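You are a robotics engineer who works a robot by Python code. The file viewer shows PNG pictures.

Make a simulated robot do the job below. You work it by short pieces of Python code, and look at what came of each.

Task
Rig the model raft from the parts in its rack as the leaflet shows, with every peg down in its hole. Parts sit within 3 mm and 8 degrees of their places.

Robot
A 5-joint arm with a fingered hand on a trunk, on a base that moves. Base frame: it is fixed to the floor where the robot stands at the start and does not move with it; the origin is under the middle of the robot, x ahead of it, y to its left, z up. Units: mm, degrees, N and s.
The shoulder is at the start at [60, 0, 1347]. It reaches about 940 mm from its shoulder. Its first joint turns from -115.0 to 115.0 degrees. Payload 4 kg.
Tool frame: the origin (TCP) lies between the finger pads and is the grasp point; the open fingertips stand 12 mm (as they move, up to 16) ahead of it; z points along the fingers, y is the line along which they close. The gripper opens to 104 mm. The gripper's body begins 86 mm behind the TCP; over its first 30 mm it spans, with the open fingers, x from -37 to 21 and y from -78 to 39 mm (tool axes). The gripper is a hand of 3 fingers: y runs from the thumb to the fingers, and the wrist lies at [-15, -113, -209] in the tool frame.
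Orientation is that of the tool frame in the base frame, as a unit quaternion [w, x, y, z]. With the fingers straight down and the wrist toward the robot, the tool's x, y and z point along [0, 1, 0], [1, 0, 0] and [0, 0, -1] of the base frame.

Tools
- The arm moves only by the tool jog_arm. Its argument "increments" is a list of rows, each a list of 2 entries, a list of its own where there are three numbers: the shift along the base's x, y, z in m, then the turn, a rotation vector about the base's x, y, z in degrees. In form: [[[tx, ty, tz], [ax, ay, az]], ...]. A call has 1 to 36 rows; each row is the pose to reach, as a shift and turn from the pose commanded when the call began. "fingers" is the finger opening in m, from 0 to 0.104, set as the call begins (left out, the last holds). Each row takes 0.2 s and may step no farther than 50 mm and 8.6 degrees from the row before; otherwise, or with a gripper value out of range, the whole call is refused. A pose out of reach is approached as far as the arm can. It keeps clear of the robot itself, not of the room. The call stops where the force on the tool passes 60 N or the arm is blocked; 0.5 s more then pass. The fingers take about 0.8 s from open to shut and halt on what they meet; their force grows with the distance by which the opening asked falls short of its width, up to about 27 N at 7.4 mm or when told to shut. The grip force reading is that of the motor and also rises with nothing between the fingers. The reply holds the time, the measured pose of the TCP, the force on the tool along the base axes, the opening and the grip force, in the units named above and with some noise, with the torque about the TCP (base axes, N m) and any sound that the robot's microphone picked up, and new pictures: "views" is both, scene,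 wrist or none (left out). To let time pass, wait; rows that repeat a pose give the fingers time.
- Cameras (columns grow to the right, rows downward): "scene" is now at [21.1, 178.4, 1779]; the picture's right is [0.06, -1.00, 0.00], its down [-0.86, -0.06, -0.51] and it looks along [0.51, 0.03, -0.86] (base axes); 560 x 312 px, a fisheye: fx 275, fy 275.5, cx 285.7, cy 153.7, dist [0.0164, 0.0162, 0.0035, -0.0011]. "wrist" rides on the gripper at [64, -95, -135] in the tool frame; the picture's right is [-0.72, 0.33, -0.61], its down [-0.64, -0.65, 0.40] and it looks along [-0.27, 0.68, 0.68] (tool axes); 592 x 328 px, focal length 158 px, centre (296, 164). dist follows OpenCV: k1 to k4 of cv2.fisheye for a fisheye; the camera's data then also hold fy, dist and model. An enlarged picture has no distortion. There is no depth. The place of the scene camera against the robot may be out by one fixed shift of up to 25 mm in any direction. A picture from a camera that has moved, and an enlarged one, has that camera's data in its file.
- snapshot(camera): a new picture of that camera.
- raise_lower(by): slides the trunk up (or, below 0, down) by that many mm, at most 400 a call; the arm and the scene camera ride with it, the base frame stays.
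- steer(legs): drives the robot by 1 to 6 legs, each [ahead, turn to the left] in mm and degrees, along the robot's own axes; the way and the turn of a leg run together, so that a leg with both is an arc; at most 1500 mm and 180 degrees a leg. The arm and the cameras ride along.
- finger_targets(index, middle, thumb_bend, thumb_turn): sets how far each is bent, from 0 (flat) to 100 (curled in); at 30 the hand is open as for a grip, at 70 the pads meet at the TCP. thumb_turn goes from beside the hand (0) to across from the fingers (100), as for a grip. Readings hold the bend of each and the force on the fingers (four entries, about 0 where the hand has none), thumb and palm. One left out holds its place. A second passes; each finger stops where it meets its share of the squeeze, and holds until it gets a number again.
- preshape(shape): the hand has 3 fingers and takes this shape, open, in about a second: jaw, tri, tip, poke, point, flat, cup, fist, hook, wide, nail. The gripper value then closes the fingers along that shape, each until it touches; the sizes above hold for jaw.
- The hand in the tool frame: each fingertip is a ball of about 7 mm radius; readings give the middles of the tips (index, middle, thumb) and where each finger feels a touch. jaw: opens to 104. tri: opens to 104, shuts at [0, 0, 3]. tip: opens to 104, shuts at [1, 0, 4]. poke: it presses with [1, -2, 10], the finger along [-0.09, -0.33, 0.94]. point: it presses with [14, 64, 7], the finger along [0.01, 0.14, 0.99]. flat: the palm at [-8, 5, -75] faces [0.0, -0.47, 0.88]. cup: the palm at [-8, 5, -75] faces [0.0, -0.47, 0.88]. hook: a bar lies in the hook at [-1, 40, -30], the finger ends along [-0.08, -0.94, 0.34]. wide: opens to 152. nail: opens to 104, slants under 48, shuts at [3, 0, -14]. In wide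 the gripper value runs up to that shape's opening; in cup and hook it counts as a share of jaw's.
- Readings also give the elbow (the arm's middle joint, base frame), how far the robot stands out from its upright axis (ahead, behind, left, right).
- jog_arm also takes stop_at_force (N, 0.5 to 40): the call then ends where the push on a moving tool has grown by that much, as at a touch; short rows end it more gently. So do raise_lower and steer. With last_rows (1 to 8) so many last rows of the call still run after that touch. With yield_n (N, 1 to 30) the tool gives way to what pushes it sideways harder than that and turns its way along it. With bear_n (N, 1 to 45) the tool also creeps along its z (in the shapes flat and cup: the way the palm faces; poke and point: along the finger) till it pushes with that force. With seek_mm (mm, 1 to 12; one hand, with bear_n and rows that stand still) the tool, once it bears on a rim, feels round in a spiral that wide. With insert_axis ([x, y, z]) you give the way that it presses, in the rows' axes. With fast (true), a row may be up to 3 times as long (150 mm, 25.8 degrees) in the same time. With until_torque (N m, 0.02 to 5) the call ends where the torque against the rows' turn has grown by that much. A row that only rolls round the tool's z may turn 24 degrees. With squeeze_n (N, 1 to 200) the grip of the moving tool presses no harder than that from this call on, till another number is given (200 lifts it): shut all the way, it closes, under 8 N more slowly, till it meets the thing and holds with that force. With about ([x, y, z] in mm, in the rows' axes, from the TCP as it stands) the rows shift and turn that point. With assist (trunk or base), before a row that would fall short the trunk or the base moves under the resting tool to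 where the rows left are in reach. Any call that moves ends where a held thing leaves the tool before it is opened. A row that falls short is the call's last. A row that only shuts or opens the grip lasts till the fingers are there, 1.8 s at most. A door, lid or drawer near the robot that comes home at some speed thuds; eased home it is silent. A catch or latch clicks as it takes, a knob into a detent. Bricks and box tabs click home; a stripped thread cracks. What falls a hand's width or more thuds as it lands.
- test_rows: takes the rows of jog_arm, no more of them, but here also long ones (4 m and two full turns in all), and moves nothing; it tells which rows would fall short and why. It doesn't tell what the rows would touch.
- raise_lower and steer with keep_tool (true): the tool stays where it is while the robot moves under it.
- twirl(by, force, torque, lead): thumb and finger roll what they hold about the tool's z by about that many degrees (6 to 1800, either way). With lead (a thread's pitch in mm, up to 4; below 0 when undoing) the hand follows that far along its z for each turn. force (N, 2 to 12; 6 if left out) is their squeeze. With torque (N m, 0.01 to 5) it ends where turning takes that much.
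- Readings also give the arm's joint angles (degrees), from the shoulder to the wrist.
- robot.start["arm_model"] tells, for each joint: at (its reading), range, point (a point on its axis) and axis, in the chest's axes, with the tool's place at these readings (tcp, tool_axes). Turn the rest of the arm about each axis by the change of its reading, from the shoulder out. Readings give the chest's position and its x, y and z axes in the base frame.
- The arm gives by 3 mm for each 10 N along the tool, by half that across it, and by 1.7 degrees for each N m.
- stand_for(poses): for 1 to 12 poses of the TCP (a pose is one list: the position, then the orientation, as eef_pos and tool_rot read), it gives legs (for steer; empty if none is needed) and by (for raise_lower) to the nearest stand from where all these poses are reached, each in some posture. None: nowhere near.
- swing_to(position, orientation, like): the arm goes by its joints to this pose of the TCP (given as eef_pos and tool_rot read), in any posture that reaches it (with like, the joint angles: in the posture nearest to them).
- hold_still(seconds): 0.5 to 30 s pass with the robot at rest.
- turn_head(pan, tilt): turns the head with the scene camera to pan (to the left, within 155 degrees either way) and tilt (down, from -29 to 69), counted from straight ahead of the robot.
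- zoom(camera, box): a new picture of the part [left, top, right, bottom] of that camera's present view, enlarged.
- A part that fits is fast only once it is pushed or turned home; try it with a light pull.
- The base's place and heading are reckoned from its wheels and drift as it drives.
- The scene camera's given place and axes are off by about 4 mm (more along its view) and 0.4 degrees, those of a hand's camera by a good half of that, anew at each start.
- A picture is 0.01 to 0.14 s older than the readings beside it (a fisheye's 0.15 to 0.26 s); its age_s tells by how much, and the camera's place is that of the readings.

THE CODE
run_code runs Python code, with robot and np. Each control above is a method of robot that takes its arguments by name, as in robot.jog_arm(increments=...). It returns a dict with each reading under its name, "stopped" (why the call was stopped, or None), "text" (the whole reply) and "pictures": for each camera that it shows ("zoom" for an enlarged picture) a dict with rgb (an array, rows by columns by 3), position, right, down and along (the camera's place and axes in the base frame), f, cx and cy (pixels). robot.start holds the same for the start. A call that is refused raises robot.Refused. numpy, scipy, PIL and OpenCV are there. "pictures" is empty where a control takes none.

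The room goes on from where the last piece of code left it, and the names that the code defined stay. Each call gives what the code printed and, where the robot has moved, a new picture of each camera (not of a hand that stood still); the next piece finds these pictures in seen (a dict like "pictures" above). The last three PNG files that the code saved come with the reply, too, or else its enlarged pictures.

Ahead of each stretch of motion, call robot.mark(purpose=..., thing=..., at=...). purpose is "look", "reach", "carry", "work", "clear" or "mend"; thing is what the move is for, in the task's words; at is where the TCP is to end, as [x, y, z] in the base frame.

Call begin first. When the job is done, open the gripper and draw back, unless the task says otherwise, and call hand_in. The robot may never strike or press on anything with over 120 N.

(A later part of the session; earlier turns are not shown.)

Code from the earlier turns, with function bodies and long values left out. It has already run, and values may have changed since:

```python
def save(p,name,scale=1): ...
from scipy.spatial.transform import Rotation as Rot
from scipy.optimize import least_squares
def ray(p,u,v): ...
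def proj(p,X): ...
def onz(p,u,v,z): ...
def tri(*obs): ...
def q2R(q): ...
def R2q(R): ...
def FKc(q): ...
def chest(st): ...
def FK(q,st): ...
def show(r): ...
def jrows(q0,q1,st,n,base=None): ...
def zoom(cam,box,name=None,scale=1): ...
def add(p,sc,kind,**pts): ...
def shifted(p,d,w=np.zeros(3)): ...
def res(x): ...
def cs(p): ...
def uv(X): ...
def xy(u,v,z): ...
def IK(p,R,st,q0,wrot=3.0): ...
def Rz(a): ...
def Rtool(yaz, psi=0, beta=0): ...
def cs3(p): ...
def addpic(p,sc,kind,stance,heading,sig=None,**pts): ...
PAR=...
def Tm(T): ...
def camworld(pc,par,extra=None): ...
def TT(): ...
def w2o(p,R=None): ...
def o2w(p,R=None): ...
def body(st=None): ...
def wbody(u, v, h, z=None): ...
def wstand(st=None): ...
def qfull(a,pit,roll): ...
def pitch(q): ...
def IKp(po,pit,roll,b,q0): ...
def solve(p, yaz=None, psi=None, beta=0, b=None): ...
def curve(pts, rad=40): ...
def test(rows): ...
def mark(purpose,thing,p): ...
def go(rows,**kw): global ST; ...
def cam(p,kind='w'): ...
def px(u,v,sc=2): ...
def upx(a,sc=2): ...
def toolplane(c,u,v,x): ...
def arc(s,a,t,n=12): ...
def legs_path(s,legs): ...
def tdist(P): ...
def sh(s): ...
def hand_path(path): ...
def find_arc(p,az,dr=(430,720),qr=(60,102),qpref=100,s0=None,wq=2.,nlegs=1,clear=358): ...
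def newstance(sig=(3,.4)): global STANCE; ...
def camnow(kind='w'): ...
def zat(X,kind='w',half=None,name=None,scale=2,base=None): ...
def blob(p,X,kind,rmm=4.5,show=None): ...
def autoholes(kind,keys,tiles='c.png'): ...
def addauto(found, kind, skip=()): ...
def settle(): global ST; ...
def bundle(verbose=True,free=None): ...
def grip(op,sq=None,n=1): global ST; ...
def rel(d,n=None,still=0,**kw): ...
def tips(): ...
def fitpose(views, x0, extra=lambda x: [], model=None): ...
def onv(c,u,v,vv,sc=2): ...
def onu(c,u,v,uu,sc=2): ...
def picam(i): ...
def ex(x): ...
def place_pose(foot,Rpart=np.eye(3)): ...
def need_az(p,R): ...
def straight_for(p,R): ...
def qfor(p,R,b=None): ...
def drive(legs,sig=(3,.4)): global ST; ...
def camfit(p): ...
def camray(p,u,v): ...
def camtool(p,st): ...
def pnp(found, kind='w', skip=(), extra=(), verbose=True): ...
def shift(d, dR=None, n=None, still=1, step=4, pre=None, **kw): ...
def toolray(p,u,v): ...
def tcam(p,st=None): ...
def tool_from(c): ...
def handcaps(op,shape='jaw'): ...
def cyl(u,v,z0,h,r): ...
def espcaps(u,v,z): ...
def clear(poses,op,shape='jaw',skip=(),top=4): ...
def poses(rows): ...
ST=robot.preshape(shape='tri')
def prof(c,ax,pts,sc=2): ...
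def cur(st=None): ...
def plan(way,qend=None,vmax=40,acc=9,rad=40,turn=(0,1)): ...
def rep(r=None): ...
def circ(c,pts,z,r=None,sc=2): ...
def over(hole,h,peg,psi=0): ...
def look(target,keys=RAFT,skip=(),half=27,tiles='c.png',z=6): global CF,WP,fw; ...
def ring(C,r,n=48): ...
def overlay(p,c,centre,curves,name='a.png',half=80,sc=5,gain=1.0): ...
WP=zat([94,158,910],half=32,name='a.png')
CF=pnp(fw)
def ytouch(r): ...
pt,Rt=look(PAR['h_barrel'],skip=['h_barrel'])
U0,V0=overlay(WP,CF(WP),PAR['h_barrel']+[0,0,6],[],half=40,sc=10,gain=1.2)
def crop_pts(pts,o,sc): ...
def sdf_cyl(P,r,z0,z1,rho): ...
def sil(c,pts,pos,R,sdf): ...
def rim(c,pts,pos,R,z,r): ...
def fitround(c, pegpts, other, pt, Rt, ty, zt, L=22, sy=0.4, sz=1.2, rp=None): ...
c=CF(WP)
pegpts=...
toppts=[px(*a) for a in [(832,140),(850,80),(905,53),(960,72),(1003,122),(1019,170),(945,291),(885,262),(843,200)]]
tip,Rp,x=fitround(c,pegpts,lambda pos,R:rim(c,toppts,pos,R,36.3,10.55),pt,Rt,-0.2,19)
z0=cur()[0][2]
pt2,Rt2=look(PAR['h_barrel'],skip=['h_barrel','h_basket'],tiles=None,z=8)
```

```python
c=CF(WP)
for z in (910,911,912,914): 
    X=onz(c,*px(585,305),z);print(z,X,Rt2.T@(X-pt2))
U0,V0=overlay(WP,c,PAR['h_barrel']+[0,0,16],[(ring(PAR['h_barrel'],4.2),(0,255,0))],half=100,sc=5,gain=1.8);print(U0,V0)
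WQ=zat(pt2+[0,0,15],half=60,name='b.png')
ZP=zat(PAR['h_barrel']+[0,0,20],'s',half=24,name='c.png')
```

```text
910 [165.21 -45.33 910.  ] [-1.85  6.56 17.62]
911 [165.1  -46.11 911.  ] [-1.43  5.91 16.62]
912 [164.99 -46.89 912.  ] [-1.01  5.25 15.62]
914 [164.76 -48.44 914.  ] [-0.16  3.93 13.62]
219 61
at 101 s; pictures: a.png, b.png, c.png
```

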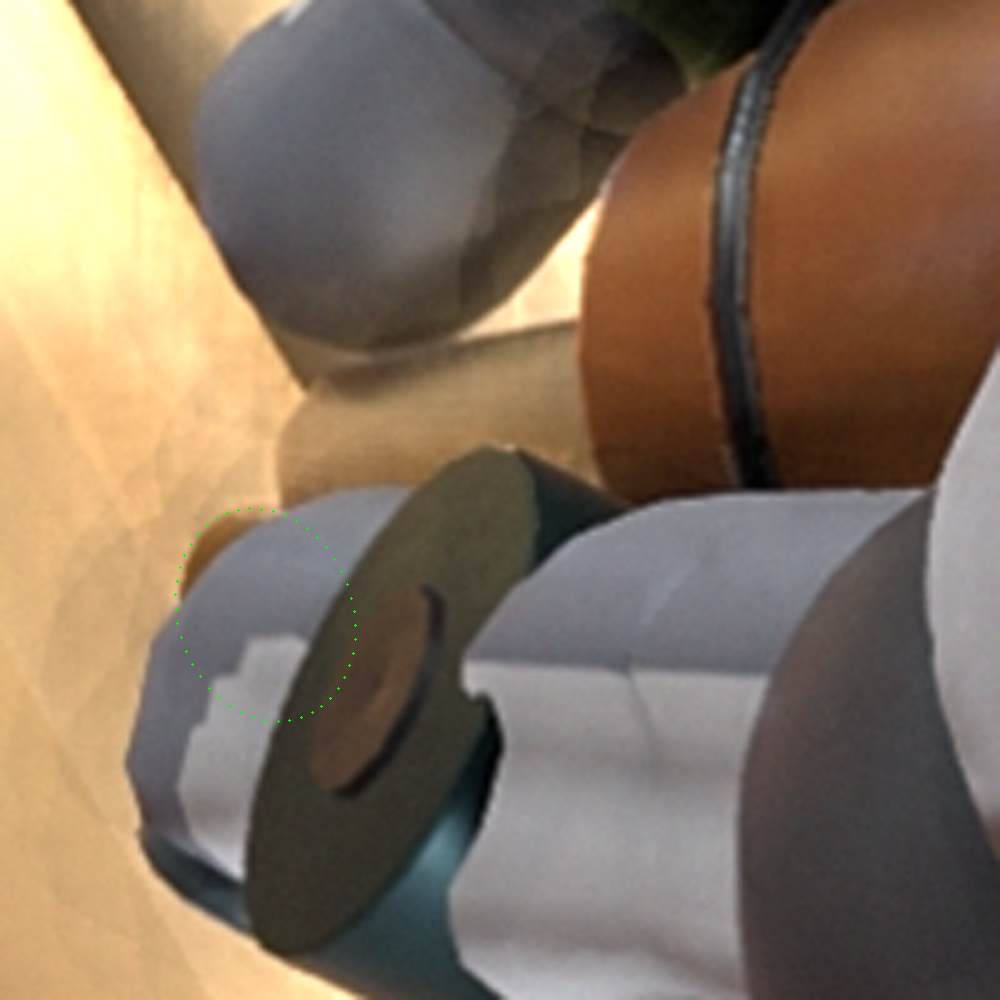

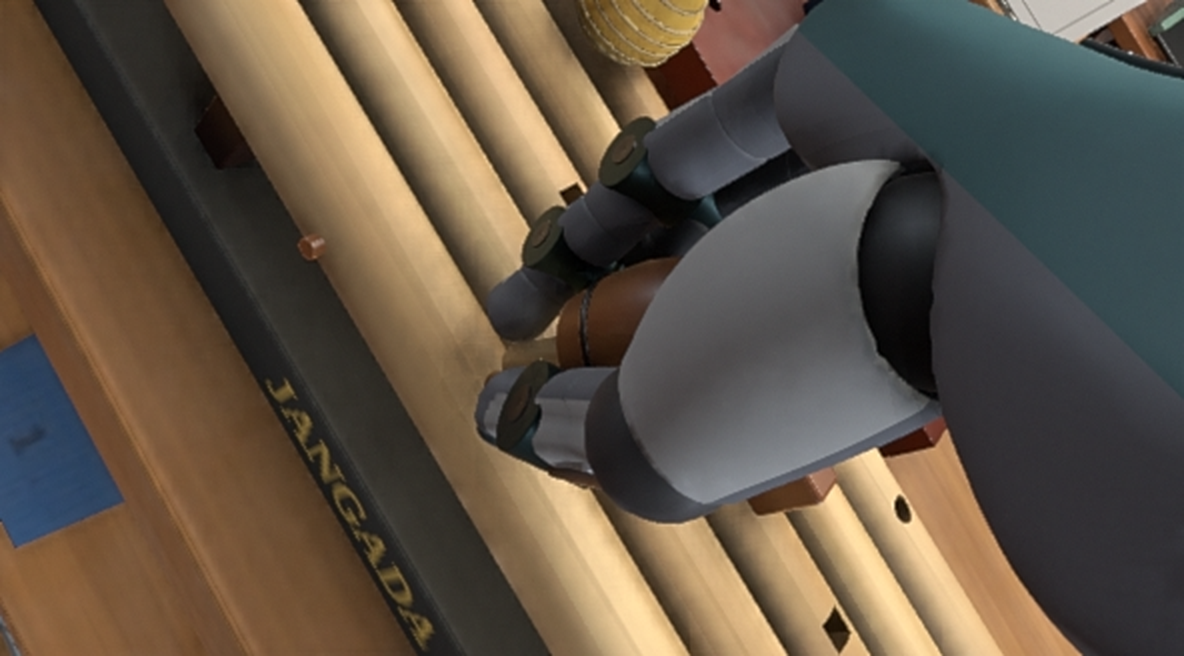

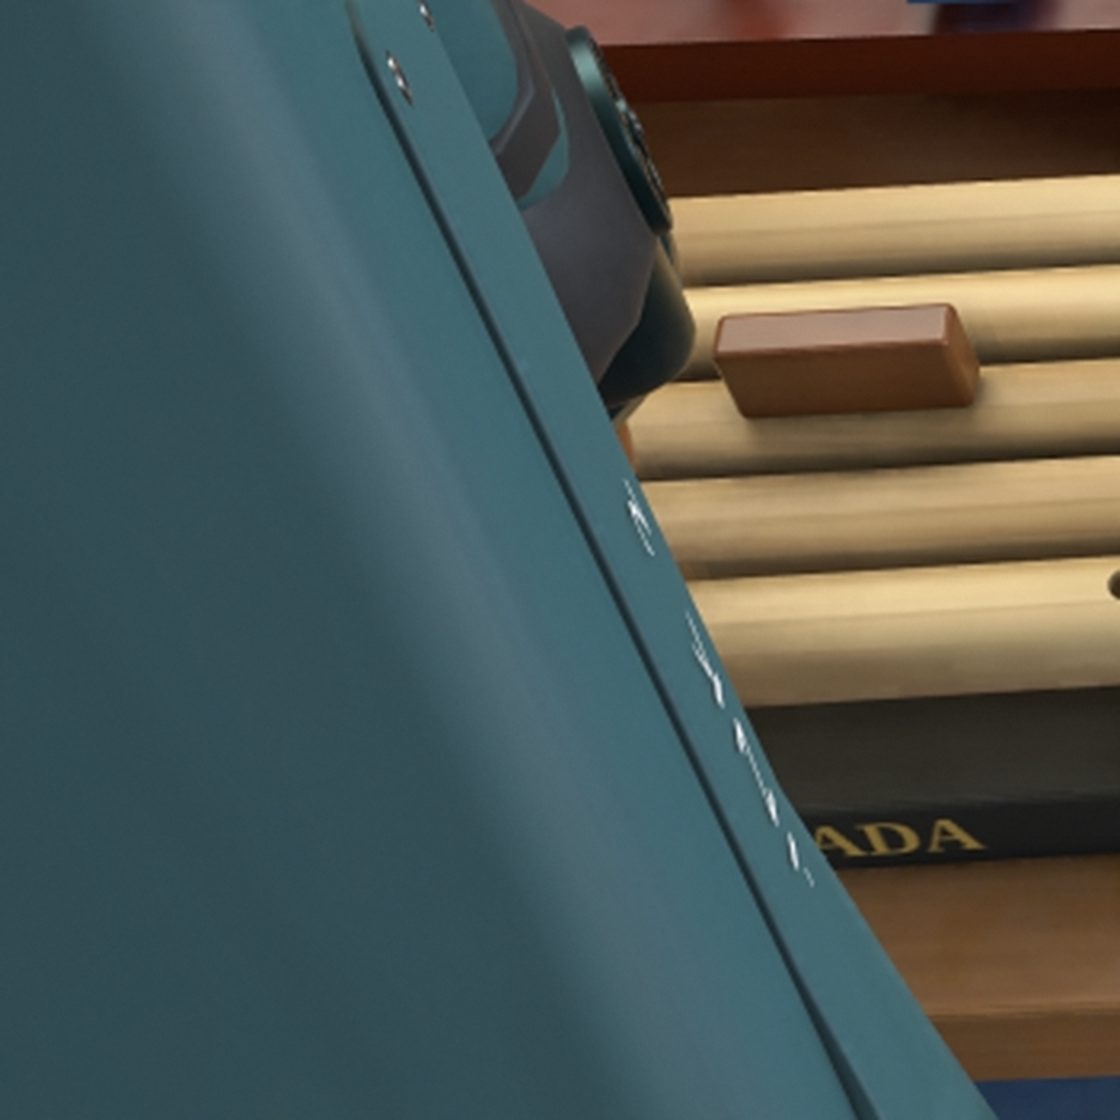

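```python
def sdf_barrel(P):
    r=10.7+3.5*(1-np.clip((P[:,2]-18)/18,-1,1)**2);q=np.c_[(np.hypot(P[:,0],P[:,1])-r)*.96,np.abs(P[:,2]-18)-18]
    return np.linalg.norm(np.maximum(q,0),axis=1)+np.minimum(q.max(1),0)
pegp=crop_pts([(575,321),(480,338),(400,354),(335,374),(300,402),(278,450),(283,500)],(U0,V0),5)
barp=crop_pts([(635,503),(600,460),(580,370),(585,260),(610,180),(650,125),(720,82)],(U0,V0),5)+[px(880,80),px(945,73)]
hoop=crop_pts([(765,480),(735,380),(728,290),(738,170),(765,75),(815,5)],(U0,V0),5)
tch=[pt2+Rt2@t for t in ST['touch'] if t is not None]
def f(x):
    R=Rot.from_rotvec([x[3],x[4],0],degrees=True).as_matrix();pos=x[:3]
    return np.r_[sil(c,pegp,pos,R,lambda P:sdf_cyl(P,4,-21.7,10,2.7))/.15,sil(c,barp,pos,R,sdf_barrel)/.3,rim(c,hoop,pos,R,x[5],13.2)/.3,sdf_barrel((np.array(tch)-pos)@R)/.8,(x[5]-7)/1]
for t0 in ([0,0],[0,25],[20,20]):
    s=least_squares(f,np.r_[pt2+[0,0,5],t0,7]);x=s.x;Rb=Rot.from_rotvec([x[3],x[4],0],degrees=True).as_matrix()
    ball=x[:3]-Rb[:,2]*18.5;print(x,'cost',s.cost.round(1),'ball',ball,'tool',Rt2.T@(ball-pt2),Rt2.T@Rb[:,2],'sd',np.sqrt(np.diag(np.linalg.inv(s.jac.T@s.jac))))
print(s.fun.round(1))
```

```text
[169.13 -46.27 933.35  -9.75  12.36   8.11] cost 7.8 ball [165.18 -49.38 915.54] tool [-0.16  2.9  12.07] [-0.26  0.07 -0.96] sd [0.1  0.75 0.89 0.56 0.28 0.25]
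[169.13 -46.27 933.35  -9.75  12.36   8.11] cost 7.8 ball [165.18 -49.38 915.54] tool [-0.16  2.9  12.07] [-0.26  0.07 -0.96] sd [0.1  0.75 0.89 0.56 0.28 0.25]
[164.22 -51.55 940.92 -11.5   23.75  -5.64] cost 1283.6 ball [156.82 -55.14 924.35] tool [9.83 1.15 3.25] [-0.45  0.01 -0.9 ] sd [0.18 0.7  0.64 1.36 0.77 0.59]
[-16.8 -12.9  -9.2  -4.4   2.3  13.8  25.7  -0.8   0.8   0.6  -0.5  -2.2  -4.6  -9.1  -5.   -4.1   3.4  -8.8 -12.7  -7.4   4.4  20.9   6.5   6.6 -12.6]
at 101 s; pictures: none, as the robot has not moved
```

```python
robot.mark(purpose='mend',thing='barrel',at=[float(v) for v in w2o(cur()[0])])
ST=robot.turn_head(pan=-122,tilt=58);settle();tips()
ZP=zat(PAR['h_barrel']+[0,0,20],'s',half=22,name='b.png')
fs=autoholes('s',['h_postF','h_postN','h_mast','h_anch','h_boll','bbF','bbM','bbN'],'c.png');SF=pnp(fs,'s')
pt2,Rt2=look(PAR['h_barrel'],skip=['h_barrel','h_basket'],tiles=None,z=8)
```

```text
t 102.8 stop: None | pos [166.95 -53.7  928.11] (eef [169.09 -55.97 927.5 ] ) yaz 114.46 z [ 0.  0. -1.] F [0.82 0.47 0.9 ] T [-0.05  0.01 -0.01] open 2.3 grip 8.0 q [63.0, 27.0, 0.0, 131.9, 0.0, -15.9, 0.0]
   tips [[9.3, 6.9, 4.7], [-8.4, 5.6, 3.5], [-0.3, -7.9, 1.7]] ff [3.1, 4.2, 0.1, 0.1, 5.3, 0.1] touch [[4.8, 4.6, 5.5], [-5.0, 7.1, -0.4], [0.1, -2.2, -0.9]]
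h_postF off mm [ 0.88 -1.56] fill 0.73
h_postN off mm [ 0.78 -1.69] fill 0.78
h_mast off mm [ 0.81 -1.56] fill 0.96
h_anch off mm [ 0.93 -1.52] fill 0.73
h_boll off mm [ 1.05 -1.55] fill 0.70
bbF off mm [ 0.61 -1.27] fill 0.78
bbM off mm [ 0.57 -1.34] fill 0.82
bbN off mm [ 0.52 -1.35] fill 0.81
pnp e [-0.81  1.19 -0.22 -0.04  0.01  0.03] res [-0.1  0.1  0.1  0.3  0.   0.1 -0.2  0.  -0.4  0.   0.  -0.2  0.2 -0.1  0.3 -0.1]
h_oar off mm [-0.74  0.36] fill 0.72
h_benchF off mm [-0.41  0.59] fill 0.53
h_benchN off mm [-0.6   0.54] fill 0.65
h_postF off mm [0.33 1.61] fill 0.51
h_postN off mm [0.06 1.96] fill 0.74
h_mast off mm [0.13 1.9 ] fill 0.78
h_anch off mm [0.4  2.37] fill 0.68
h_boll off mm [0.66 2.55] fill 0.61
pnp e [ 0.31 -0.65  1.43  0.08 -0.01 -0.  ] res [ 0.5  0.  -0.1 -0.  -0.3  0.   0.   0.  -0.2  0.6  0.4 -0.6 -0.1 -0.  -0.1 -0.2]
tcp by holes [166.26 -52.15 927.64]
at 103 s; pictures: scene, wrist, b.png, c.png, a.png
```

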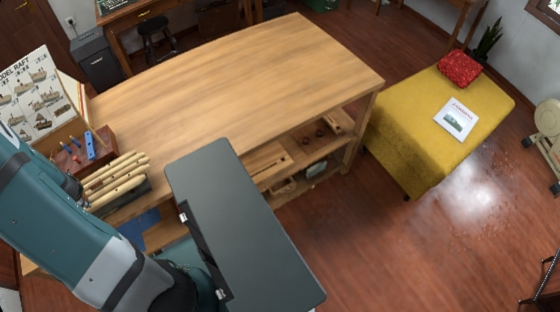

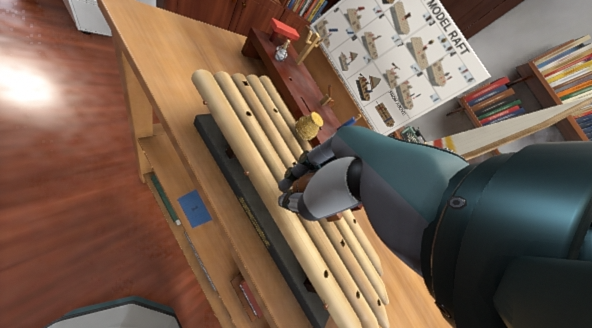

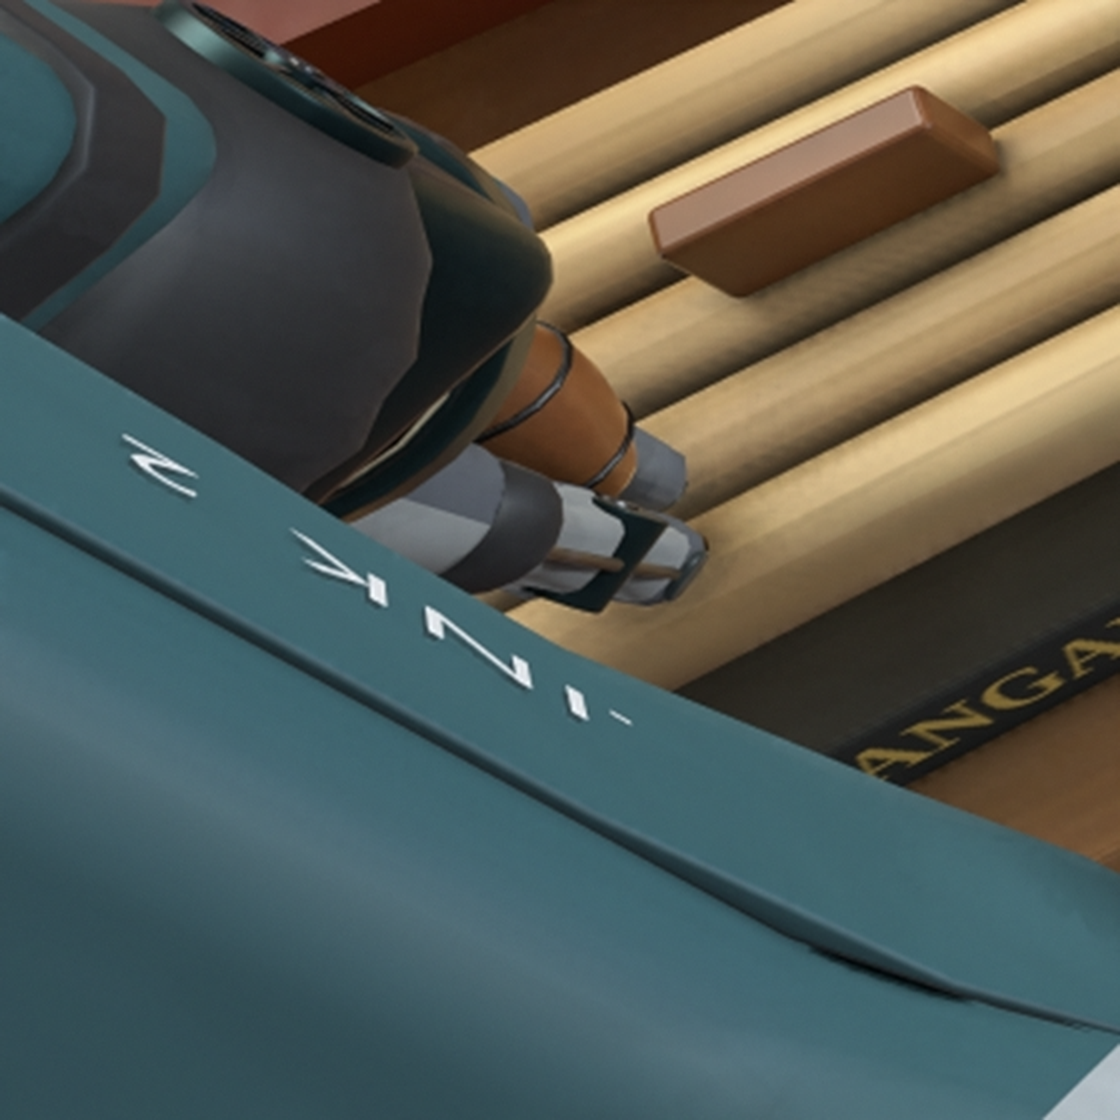

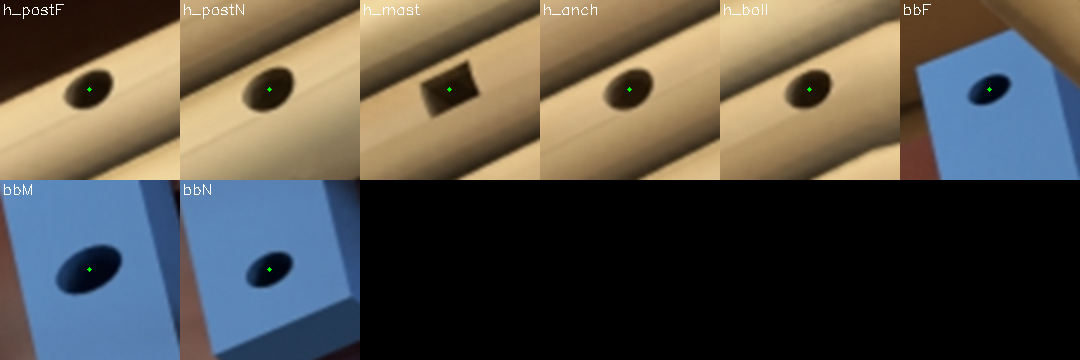

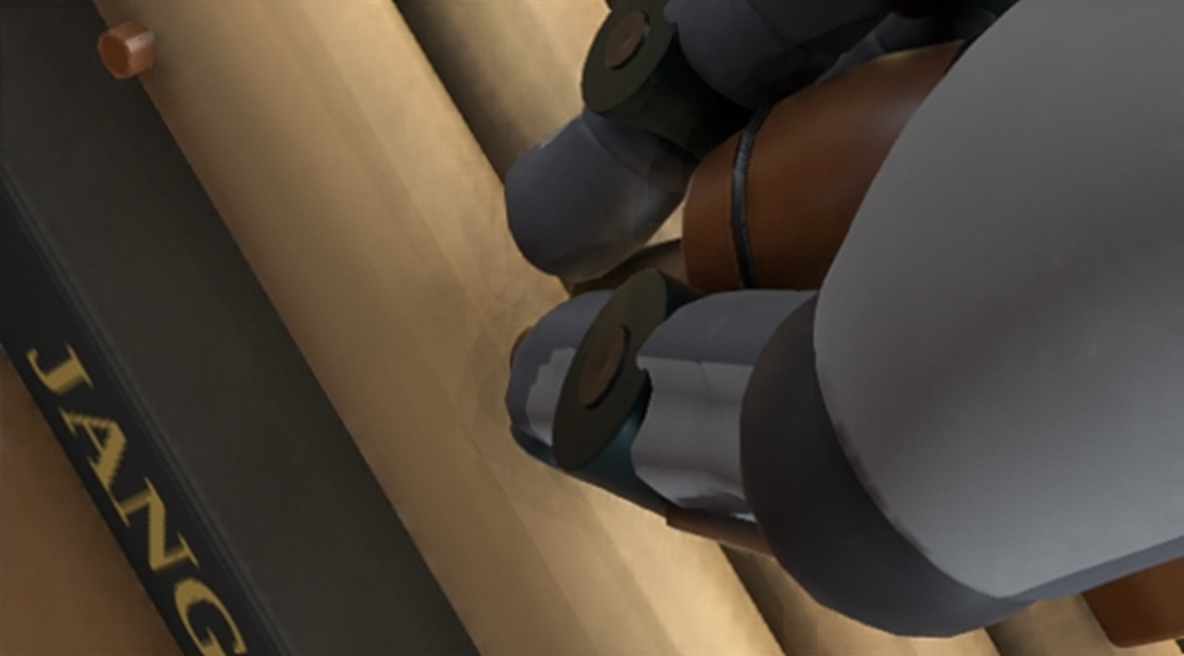

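```python
def circ3(c,pts,pos,R,z,r):
    # distance of each ray from a circle of the part
    a=np.linspace(0,2*np.pi,720);Q=pos+np.c_[r*np.cos(a),r*np.sin(a),np.full(720,z)]@R.T;out=[]
    for u,v in pts:
        o,d=ray(c,u,v);D=Q-o;E=D-np.outer(D@d,d);j=np.linalg.norm(E,axis=1).argmin();t=Q[(j+1)%720]-Q[j-1];n=np.cross(t,d);out.append(E[j]@n/np.linalg.norm(n))
    return np.array(out)
c=CF(WP);cs_=SF(ZP);P2=lambda L:[px(*a) for a in L]
wpeg=P2([(679,240),(645,252)]);wbar=P2([(688,280),(683,240),(686,200),(700,165),(730,138),(800,92),(870,58),(935,44)]);whoop=P2([(748,280),(740,230),(741,175),(755,120)])
sbar=P2([(585,353),(602,371),(620,396),(636,460),(632,481),(620,496)]);sh1=P2([(632,422),(627,449),(610,470),(594,484)]);sh2=P2([(548,324),(568,346),(562,378),(535,405),(500,428)])
def f(x):
    R=Rot.from_rotvec([x[3],x[4],0],degrees=True).as_matrix();pos=x[:3]
    return np.r_[sil(c,wpeg,pos,R,lambda P:sdf_cyl(P,4,-21.7,10,2.7))/.2,sil(c,wbar,pos,R,sdf_barrel)/.3,circ3(c,whoop,pos,R,x[5],13.2)/.3,sil(cs_,sbar,pos,R,sdf_barrel)/.4,circ3(cs_,sh1,pos,R,x[5],13.2)/.4,circ3(cs_,sh2,pos,R,36-x[5],13.2)/.4,(x[5]-7.5)/1]
s=least_squares(f,np.r_[pt2+[0,3,8],-10,8,7.5],diff_step=1e-5);x=s.x;Rb=Rot.from_rotvec([x[3],x[4],0],degrees=True).as_matrix()
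ball=x[:3]-Rb[:,2]*18.5;print(x,'cost',s.cost.round(1),'ball',ball,'tool',Rt2.T@(ball-pt2),Rt2.T@Rb[:,2],'sd',np.sqrt(np.diag(np.linalg.inv(s.jac.T@s.jac))));print(s.fun.round(1))
print('shoulder in tool',Rt2.T@(x[:3]-pt2))
```

```text
[168.38 -47.58 936.23 -11.54  10.71   7.96] cost 12.3 ball [164.97 -51.26 918.43] tool [0.82 1.33 9.21] [-0.25  0.11 -0.96] sd [0.11 0.36 0.34 0.84 0.45 0.17]
[ 0.3 -1.  -1.2 -1.1 -0.9 -0.2  0.1  0.5  1.9  1.6 -0.4 -0.9 -1.   0.8 -0.4 -0.6 -0.4 -1.1  0.7  1.1 -0.   1.3  1.4  1.5  0.6  0.1  1.   0.4  0.6  0.5]
shoulder in tool [-3.84  3.29 -8.59]
at 103 s; pictures: none, as the robot has not moved
```

```python
def pivot(ptool,atool,d,adir=(0,0,1),n=6,Rnow=None,still=1,**kw):
    # move the tool point ptool by d and turn the tool vector atool to adir; the yaw is left to the five joints
    b=body();q0=np.array(ST['joint angles'],float);p0,R0=o2w(*FK(q0,b));A=TT()[0];Rn=cur()[1] if Rnow is None else Rnow
    a0=Rn@atool;at=R0.T@a0;X0=p0+R0@ptool;rows=[];x=q0[[0,1,3,5,6]]
    for k in range(1,n+1):
        t=k/n;t=.5*t+.5*t*t*(3-2*t);a=a0*(1-t)+np.array(adir)*t;a/=np.linalg.norm(a)
        def f(x):
            p,R=o2w(*FK([x[0],x[1],0,x[2],0,x[3],x[4]],b));return np.r_[p+R@ptool-X0-np.array(d)*t,100*(R@at-a)]
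        x=least_squares(f,x).x;p,R=FK([x[0],x[1],0,x[2],0,x[3],x[4]],b);pf,Rf=FK(q0,b)
        rows.append([[float(v) for v in (p-pf)/1000],[float(v) for v in Rot.from_matrix(R@Rf.T).as_rotvec(degrees=True)]])
    print('q end',x);return go(rows+[rows[-1]]*still,**kw)
BALL=Rt2.T@(ball-pt2);AX=Rt2.T@Rb[:,2]
mark('mend','barrel',[167,-53,922]);pivot(BALL,AX,np.array([168,-52,914.6])-ball,n=7,Rnow=Rt2,stop_at_force=3);tips()
ZP=zat(PAR['h_barrel']+[0,0,20],'s',half=22,name='b.png')
fs=autoholes('s',['h_postF','h_postN','h_mast','h_anch','h_boll','bbF','bbM','bbN'],None);SF=pnp(fs,'s')
pt2,Rt2=look(PAR['h_barrel'],skip=['h_barrel','h_basket'],tiles='c.png',z=14);print('ball',pt2+Rt2@BALL,Rt2@AX)
```

```text
q end [ 61.44  28.28 136.89 -30.29 -20.68]
t 104.7 stop: None | pos [169.1  -57.29 924.58] (eef [171.07 -60.32 925.1 ] ) yaz 132.56 z [ 0.12  0.24 -0.96] F [ 0.26 -0.14 -0.2 ] T [-0.05  0.03 -0.04] open 1.0 grip 7.9 q [61.4, 27.9, 0.0, 137.0, 0.0, -29.8, -20.7]
  * touch: [[4.9, 3.1, 5.2], [-4.1, 4.8, 1.2], [0.2, -2.3, -2.5]]
   tips [[9.0, 5.8, 3.6], [-8.8, 5.4, 2.2], [-0.3, -7.9, 1.7]] ff [4.3, 5.5, 0.1, 0.0, 6.4, 0.0] touch [[4.9, 3.1, 5.2], [-4.1, 4.8, 1.2], [0.2, -2.3, -2.5]]
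h_postF off mm [ 0.82 -1.47] fill 0.74
h_postN off mm [ 0.74 -1.58] fill 0.79
h_mast off mm [ 0.76 -1.46] fill 0.96
h_anch off mm [ 0.92 -1.42] fill 0.73
h_boll off mm [ 1.02 -1.45] fill 0.70
bbF off mm [ 0.52 -1.24] fill 0.78
bbM off mm [ 0.44 -1.28] fill 0.83
bbN off mm [ 0.43 -1.28] fill 0.81
pnp e [-0.93  1.1  -0.13 -0.04  0.02  0.03] res [-0.1  0.1  0.1  0.3  0.   0.1 -0.2 -0.  -0.4 -0.   0.  -0.2  0.2 -0.1  0.3 -0.1]
h_benchN off mm [-1.04  0.28] fill 0.47
h_postF off mm [-0.24  1.53] fill 0.41
h_postN off mm [-0.68  1.88] fill 0.64
h_mast off mm [-0.6   1.83] fill 0.64
pnp e [ 0.86 -0.6   1.46  0.03 -0.02  0.02] res [ 0.1  0.1 -0.5  0.1 -0.2  0.4  0.6 -0.7]
tcp by holes [168.35 -55.64 924.66]
ball [167.95 -52.94 915.73] [-0.  0.  1.]
at 105 s; pictures: scene, wrist, b.png, c.png, a.png
```

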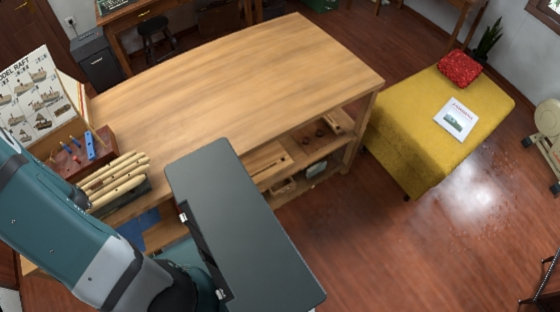

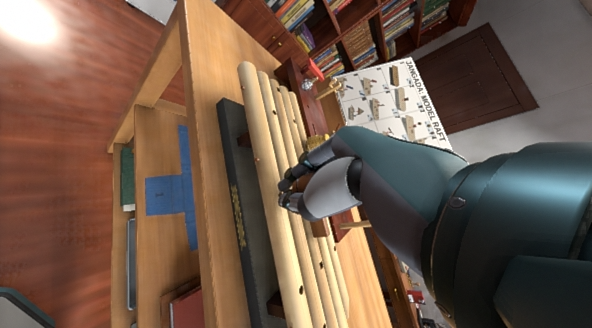

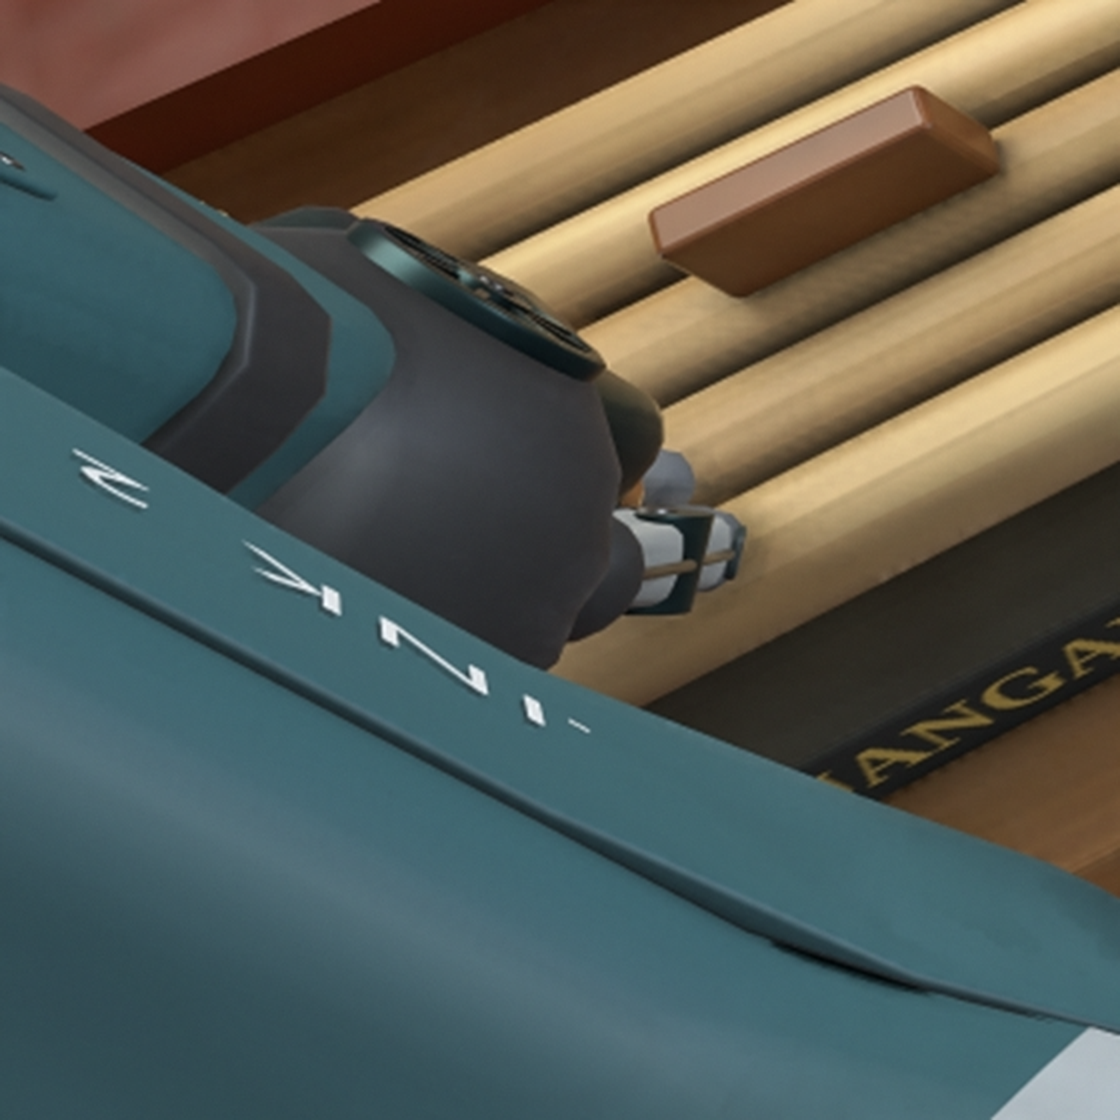

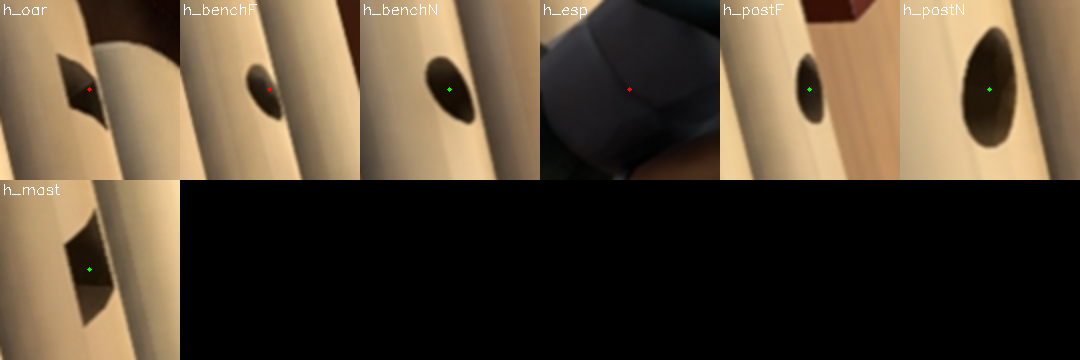

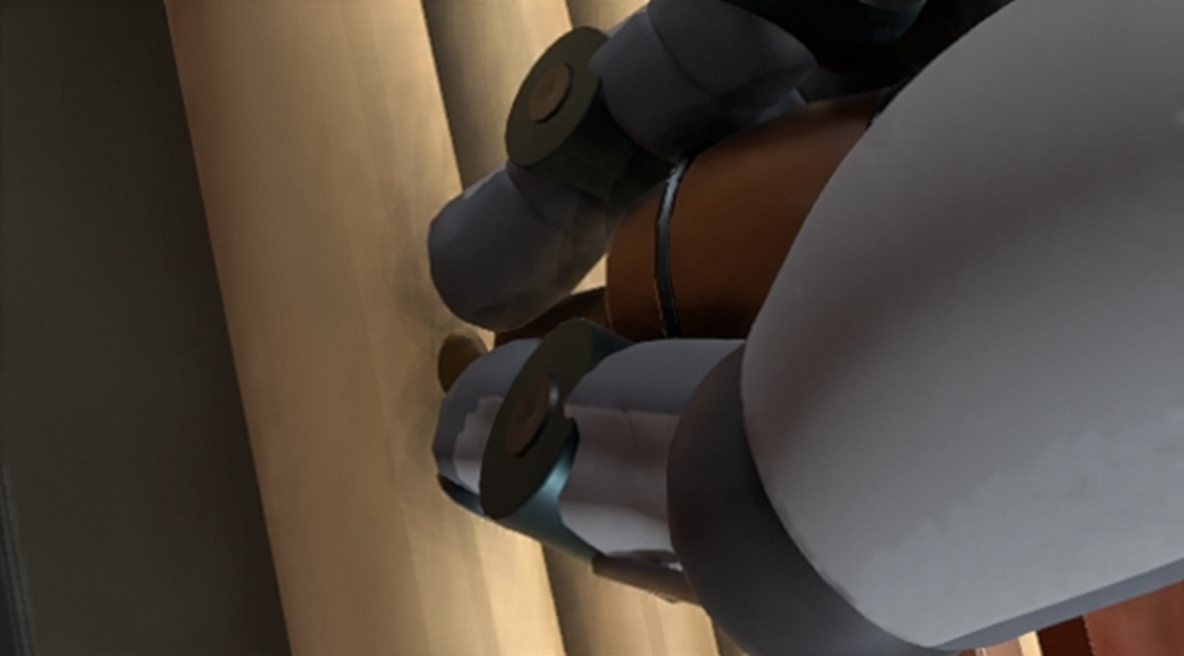

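```python
c=CF(WP);U0,V0=overlay(WP,c,PAR['h_barrel']+[0,0,10],[(ring(PAR['h_barrel'],4.2),(0,255,0))],half=70,sc=7,gain=2.5)
wpeg=P2([(603,286),(575,294),(494,340)]);wbar=P2([(610,328),(606,280),(612,240),(630,208),(655,185),(760,120),(820,101),(865,92)]);whoop=P2([(672,330),(663,270),(664,215),(680,165)])
def f(x):
    R=Rot.from_rotvec([x[3],x[4],0],degrees=True).as_matrix();pos=x[:3];bt=Rt2.T@(pos-R[:,2]*18.5-pt2)
    return np.r_[sil(c,wpeg,pos,R,lambda P:sdf_cyl(P,4,-21.7,10,2.7))/.25,sil(c,wbar,pos,R,sdf_barrel)/.3,circ3(c,whoop,pos,R,8,13.2)/.3,(bt[1]-BALL[1]+.4)/.6,x[3:5]/4]
s=least_squares(f,np.r_[pt2+Rt2@BALL+[0,0,18.5],0.1,0.1],diff_step=1e-5);x=s.x;Rb=Rot.from_rotvec([x[3],x[4],0],degrees=True).as_matrix()
ball=x[:3]-Rb[:,2]*18.5;print(x,'cost',s.cost.round(1),'ball',ball,'tool',Rt2.T@(ball-pt2),'sd',np.sqrt(np.diag(np.linalg.inv(s.jac.T@s.jac))));print(s.fun.round(1))
print([pt2+Rt2@t for t in ST['fingertips']])
```

```text
[167.67 -55.17 936.74   3.86   0.03] cost 1.9 ball [167.66 -53.92 918.28] tool [1.01 1.07 6.48] sd [0.12 1.04 0.81 0.86 0.55]
[ 0.1 -0.  -0.6  0.4  0.1  0.2  0.1  0.1  0.2 -0.4 -0.6 -0.1 -0.7 -0.1  1.1  0.2  1.   0. ]
[array([158.3 , -56.23, 919.53]), array([171.4 , -45.55, 925.31]), array([174.09, -60.82, 922.29])]
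at 105 s; pictures: a.png
```

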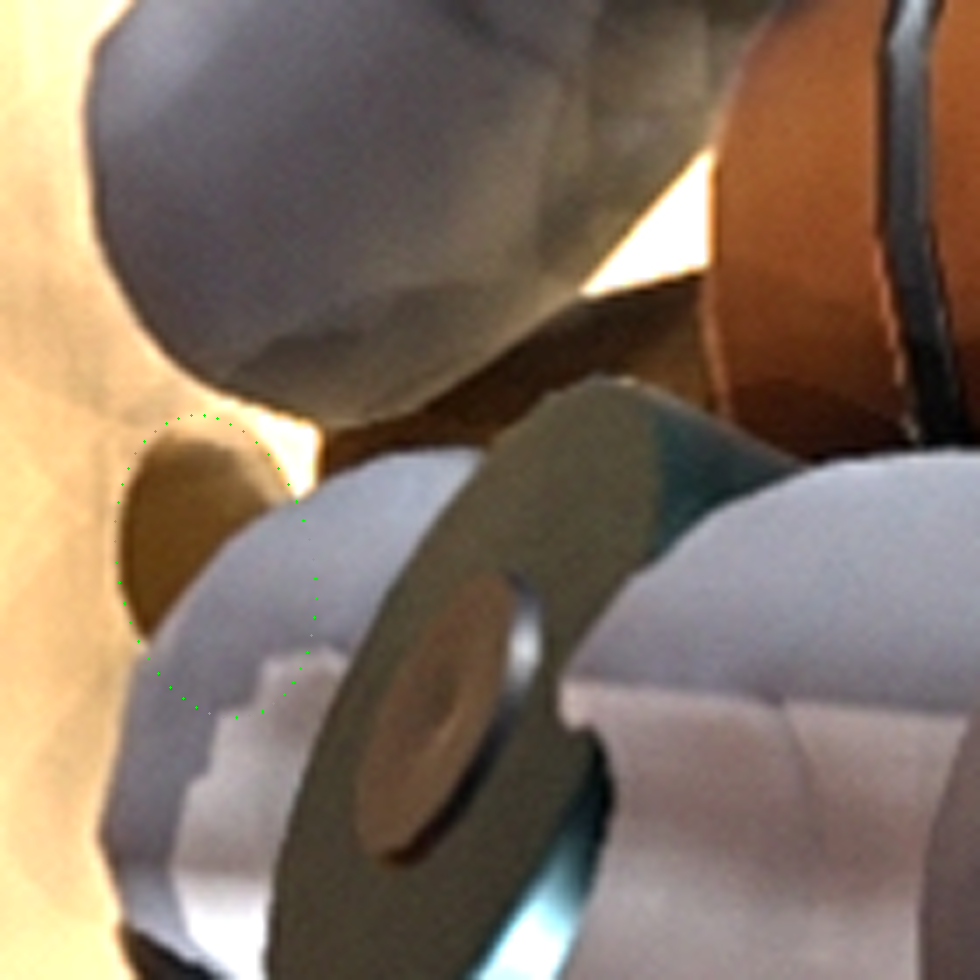

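```python
shift([0.6,1.8,-4.2],pre=[[0.6,1.8,-1.5]],n=2,still=0)
grip(0.0065)
ZP=zat(PAR['h_barrel']+[0,0,20],'s',half=22,name='b.png')
pt2,Rt2=look(PAR['h_barrel'],skip=['h_barrel','h_basket','h_esp'],tiles=None,z=14)
U0,V0=overlay(WP,CF(WP),PAR['h_barrel']+[0,0,10],[(ring(PAR['h_barrel'],4.2),(0,255,0))],half=70,sc=7,gain=2.5,name='c.png')
```

```text
t 105.3 stop: None | pos [169.08 -54.29 921.85] (eef [171.6 -57.2 921.7] ) yaz 132.46 z [ 0.12  0.24 -0.96] F [-1.11 -1.45  6.2 ] T [-0.02  0.1  -0.01] open 1.0 grip 8.6 q [61.5, 28.6, 0.0, 136.6, 0.0, -30.1, -20.7]
  * touch: [[10.7, 4.6, 9.2], [-4.1, 5.8, 0.8], [-0.5, -3.7, -1.8]]
t 107.0 stop: None | pos [168.88 -54.6  921.99] (eef [171.41 -57.56 921.9 ] ) yaz 132.49 z [ 0.12  0.24 -0.96] F [-0.14 -0.26 -0.1 ] T [0.01 0.04 0.  ] open 5.2 grip 0.1 q [61.5, 28.5, 0.0, 136.6, 0.0, -30.0, -20.6]
tips [[9.5, 7.3, 4.1], [-8.3, 7.9, 2.9], [0.1, -9.2, 3.7]] ff [0.3, 0.3, 0.0, 0.1, 0.2, 0.0] touch None
h_oar off mm [-0.52  0.51] fill 0.51
h_benchN off mm [-0.35  0.65] fill 0.46
h_postF off mm [-0.18  0.94] fill 0.41
h_postN off mm [-0.19  0.97] fill 0.63
h_mast off mm [-0.36  1.06] fill 0.63
pnp e [ 0.2  -0.7   0.37  0.01  0.04  0.01] res [ 0.4  0.3 -0.3 -0.1 -0.3 -0.1 -0.4  0.4  0.7 -0.6]
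tcp by holes [168.18 -54.14 922.25]
at 107 s; pictures: scene, wrist, b.png, a.png, c.png
```

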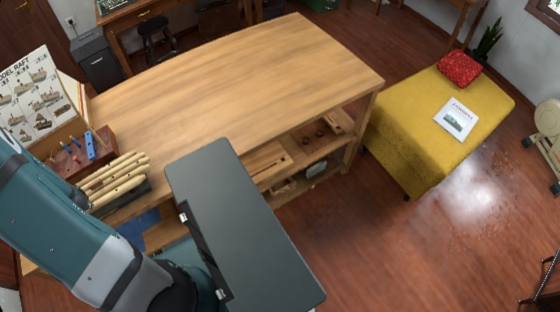

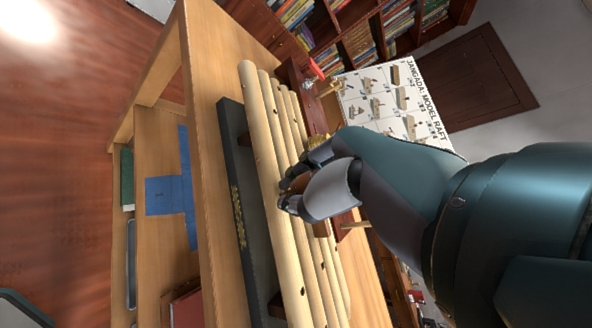

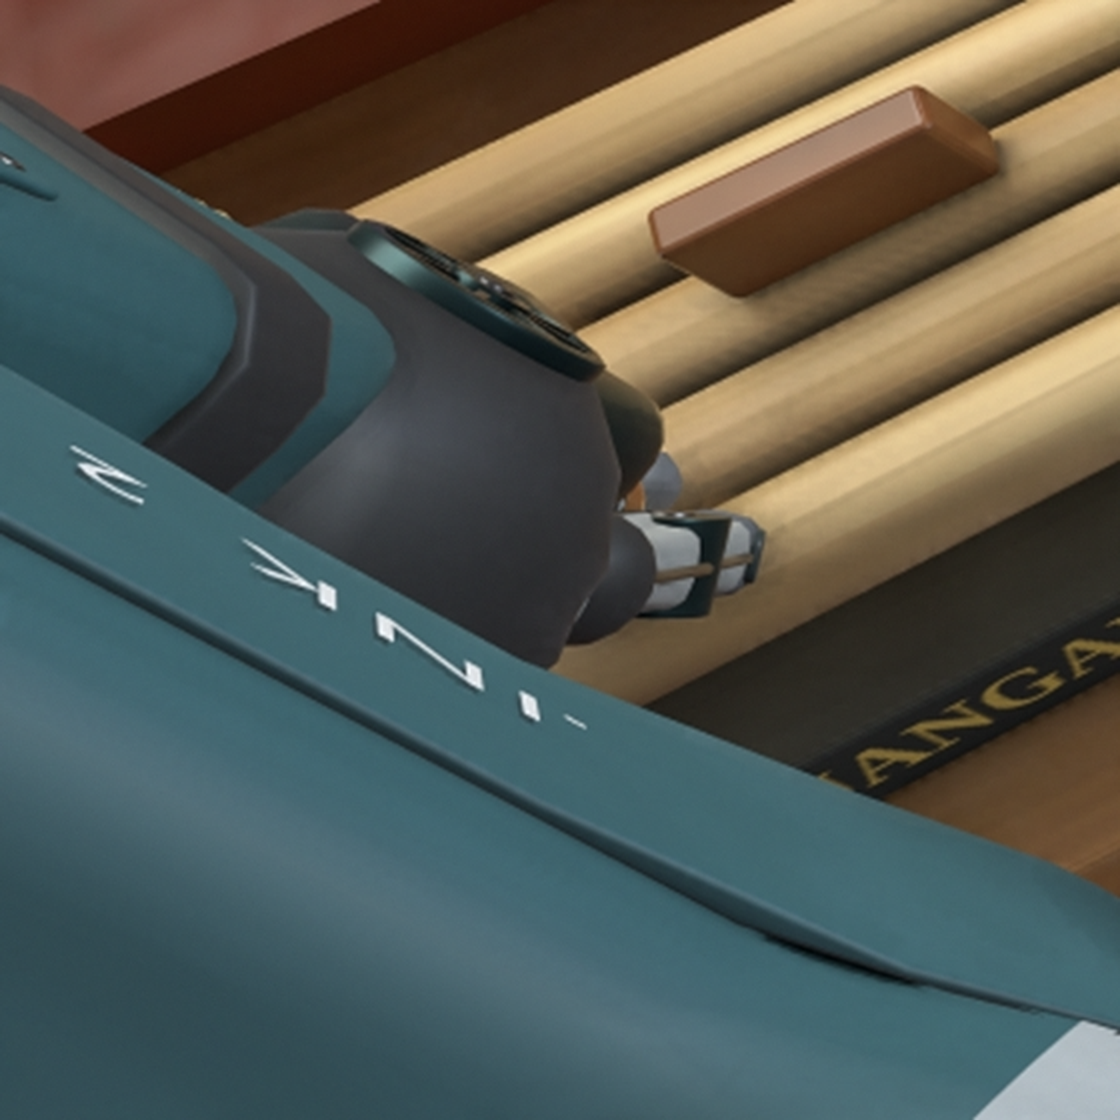

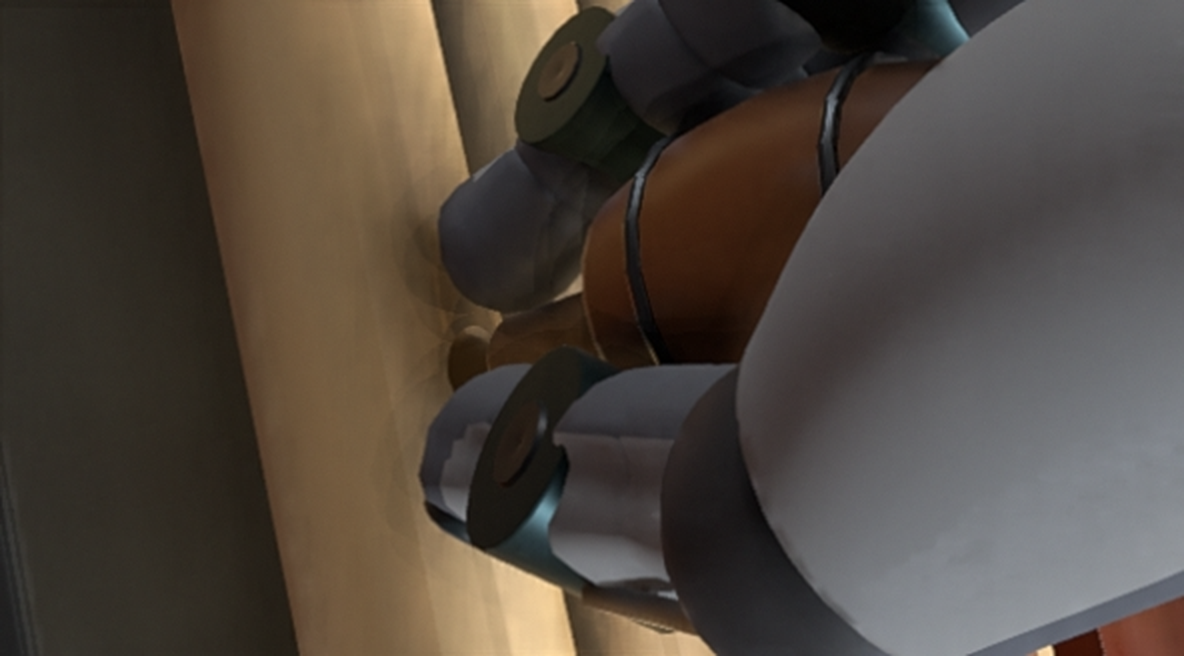

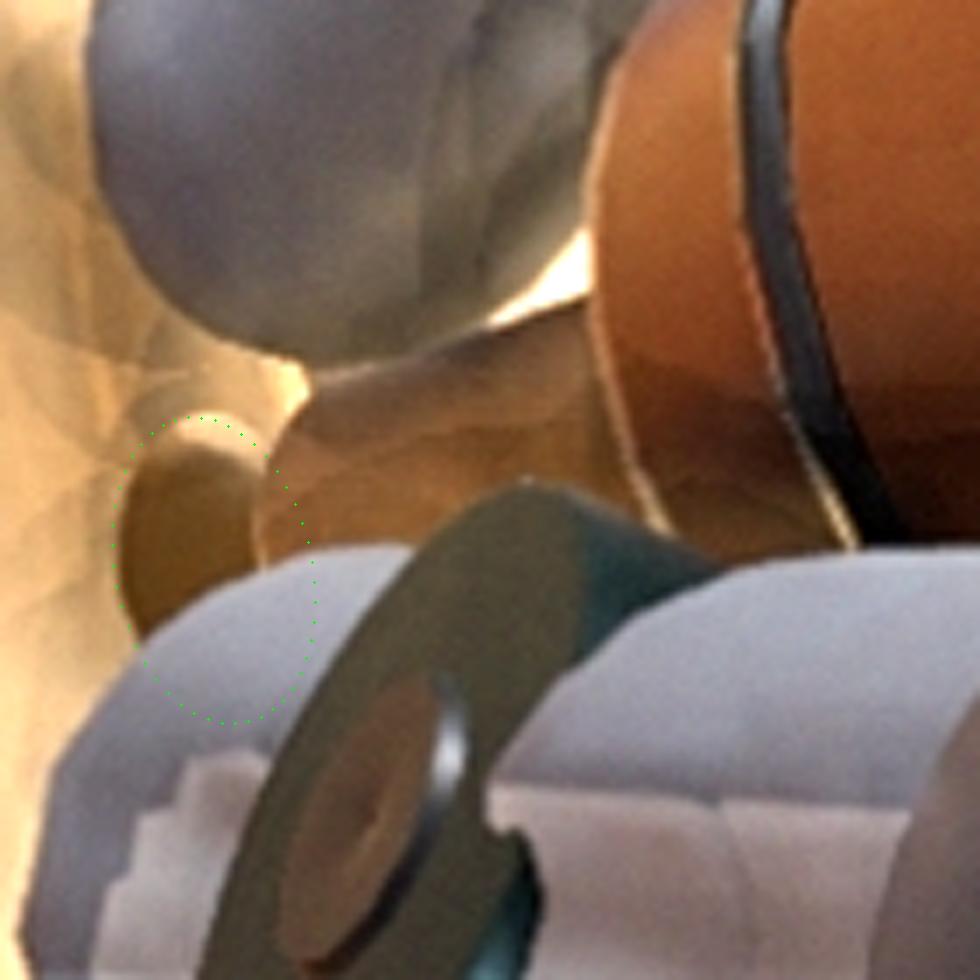

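```python
c=CF(WP)
wpeg=crop_pts([(583,297),(500,325),(400,360),(320,385),(285,425),(258,490),(257,560)],(U0,V0),7)
wbar=crop_pts([(660,530),(620,440),(592,320),(590,190),(615,80)],(U0,V0),7)+P2([(700,123),(750,95),(810,73),(900,60)])
whoop=P2([(662,355),(640,295),(632,235),(638,185),(665,143)]);whoop2=P2([(829,180),(828,135),(838,90),(860,60)])
def f(x,y0):
    R=Rot.from_rotvec([x[3],x[4],0],degrees=True).as_matrix();pos=x[:3];bt=Rt2.T@(pos-R[:,2]*10-pt2)
    return np.r_[sil(c,wpeg,pos,R,lambda P:sdf_cyl(P,4,-21.7,10,2.7))/.2,sil(c,wbar,pos,R,sdf_barrel)/.3,circ3(c,whoop,pos,R,8,13.2)/.3,circ3(c,whoop2,pos,R,28,13.2)/.3,(bt[1]-y0)/.5]
for y0 in (-1,1,3):
    s=least_squares(f,np.r_[pt2+Rt2@BALL+[0,0,18.5],0.1,0.1],diff_step=1e-5,args=(y0,));x=s.x;Rb=Rot.from_rotvec([x[3],x[4],0],degrees=True).as_matrix()
    ball=x[:3]-Rb[:,2]*18.5;print(x,'cost',s.cost.round(1),'ball',ball,'tool',Rt2.T@(ball-pt2),Rt2.T@Rb[:,2],'sh',Rt2.T@(x[:3]-pt2))
print(s.fun.round(1))
```

```text
[166.98 -57.94 935.98   6.97  -3.34] cost 4.3 ball [168.05 -55.69 917.65] tool [ 2.23 -1.52  4.04] [-0.13  0.05 -0.99] sh [ -0.13  -0.58 -14.28]
[166.8  -55.32 934.04   6.14  -3.65] cost 6.3 ball [167.98 -53.34 915.68] tool [1.28 0.06 6.5 ] [-0.13  0.07 -0.99] sh [ -1.18   1.27 -11.8 ]
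[166.63 -52.82 932.19   5.35  -3.95] cost 11.0 ball [167.9  -51.09 913.81] tool [0.38 1.57 8.83] [-0.14  0.08 -0.99] sh [-2.18  3.03 -9.43]
[-0.8 -0.4 -0.1  0.7 -0.7 -1.  -0.4  1.2  1.3  1.2  0.9  0.7  0.4  0.6  0.5 -0.5  0.6  0.1  0.1  0.6  1.2 -1.6 -1.7 -1.2  0.8 -1.5]
at 107 s; pictures: none, as the robot has not moved
```

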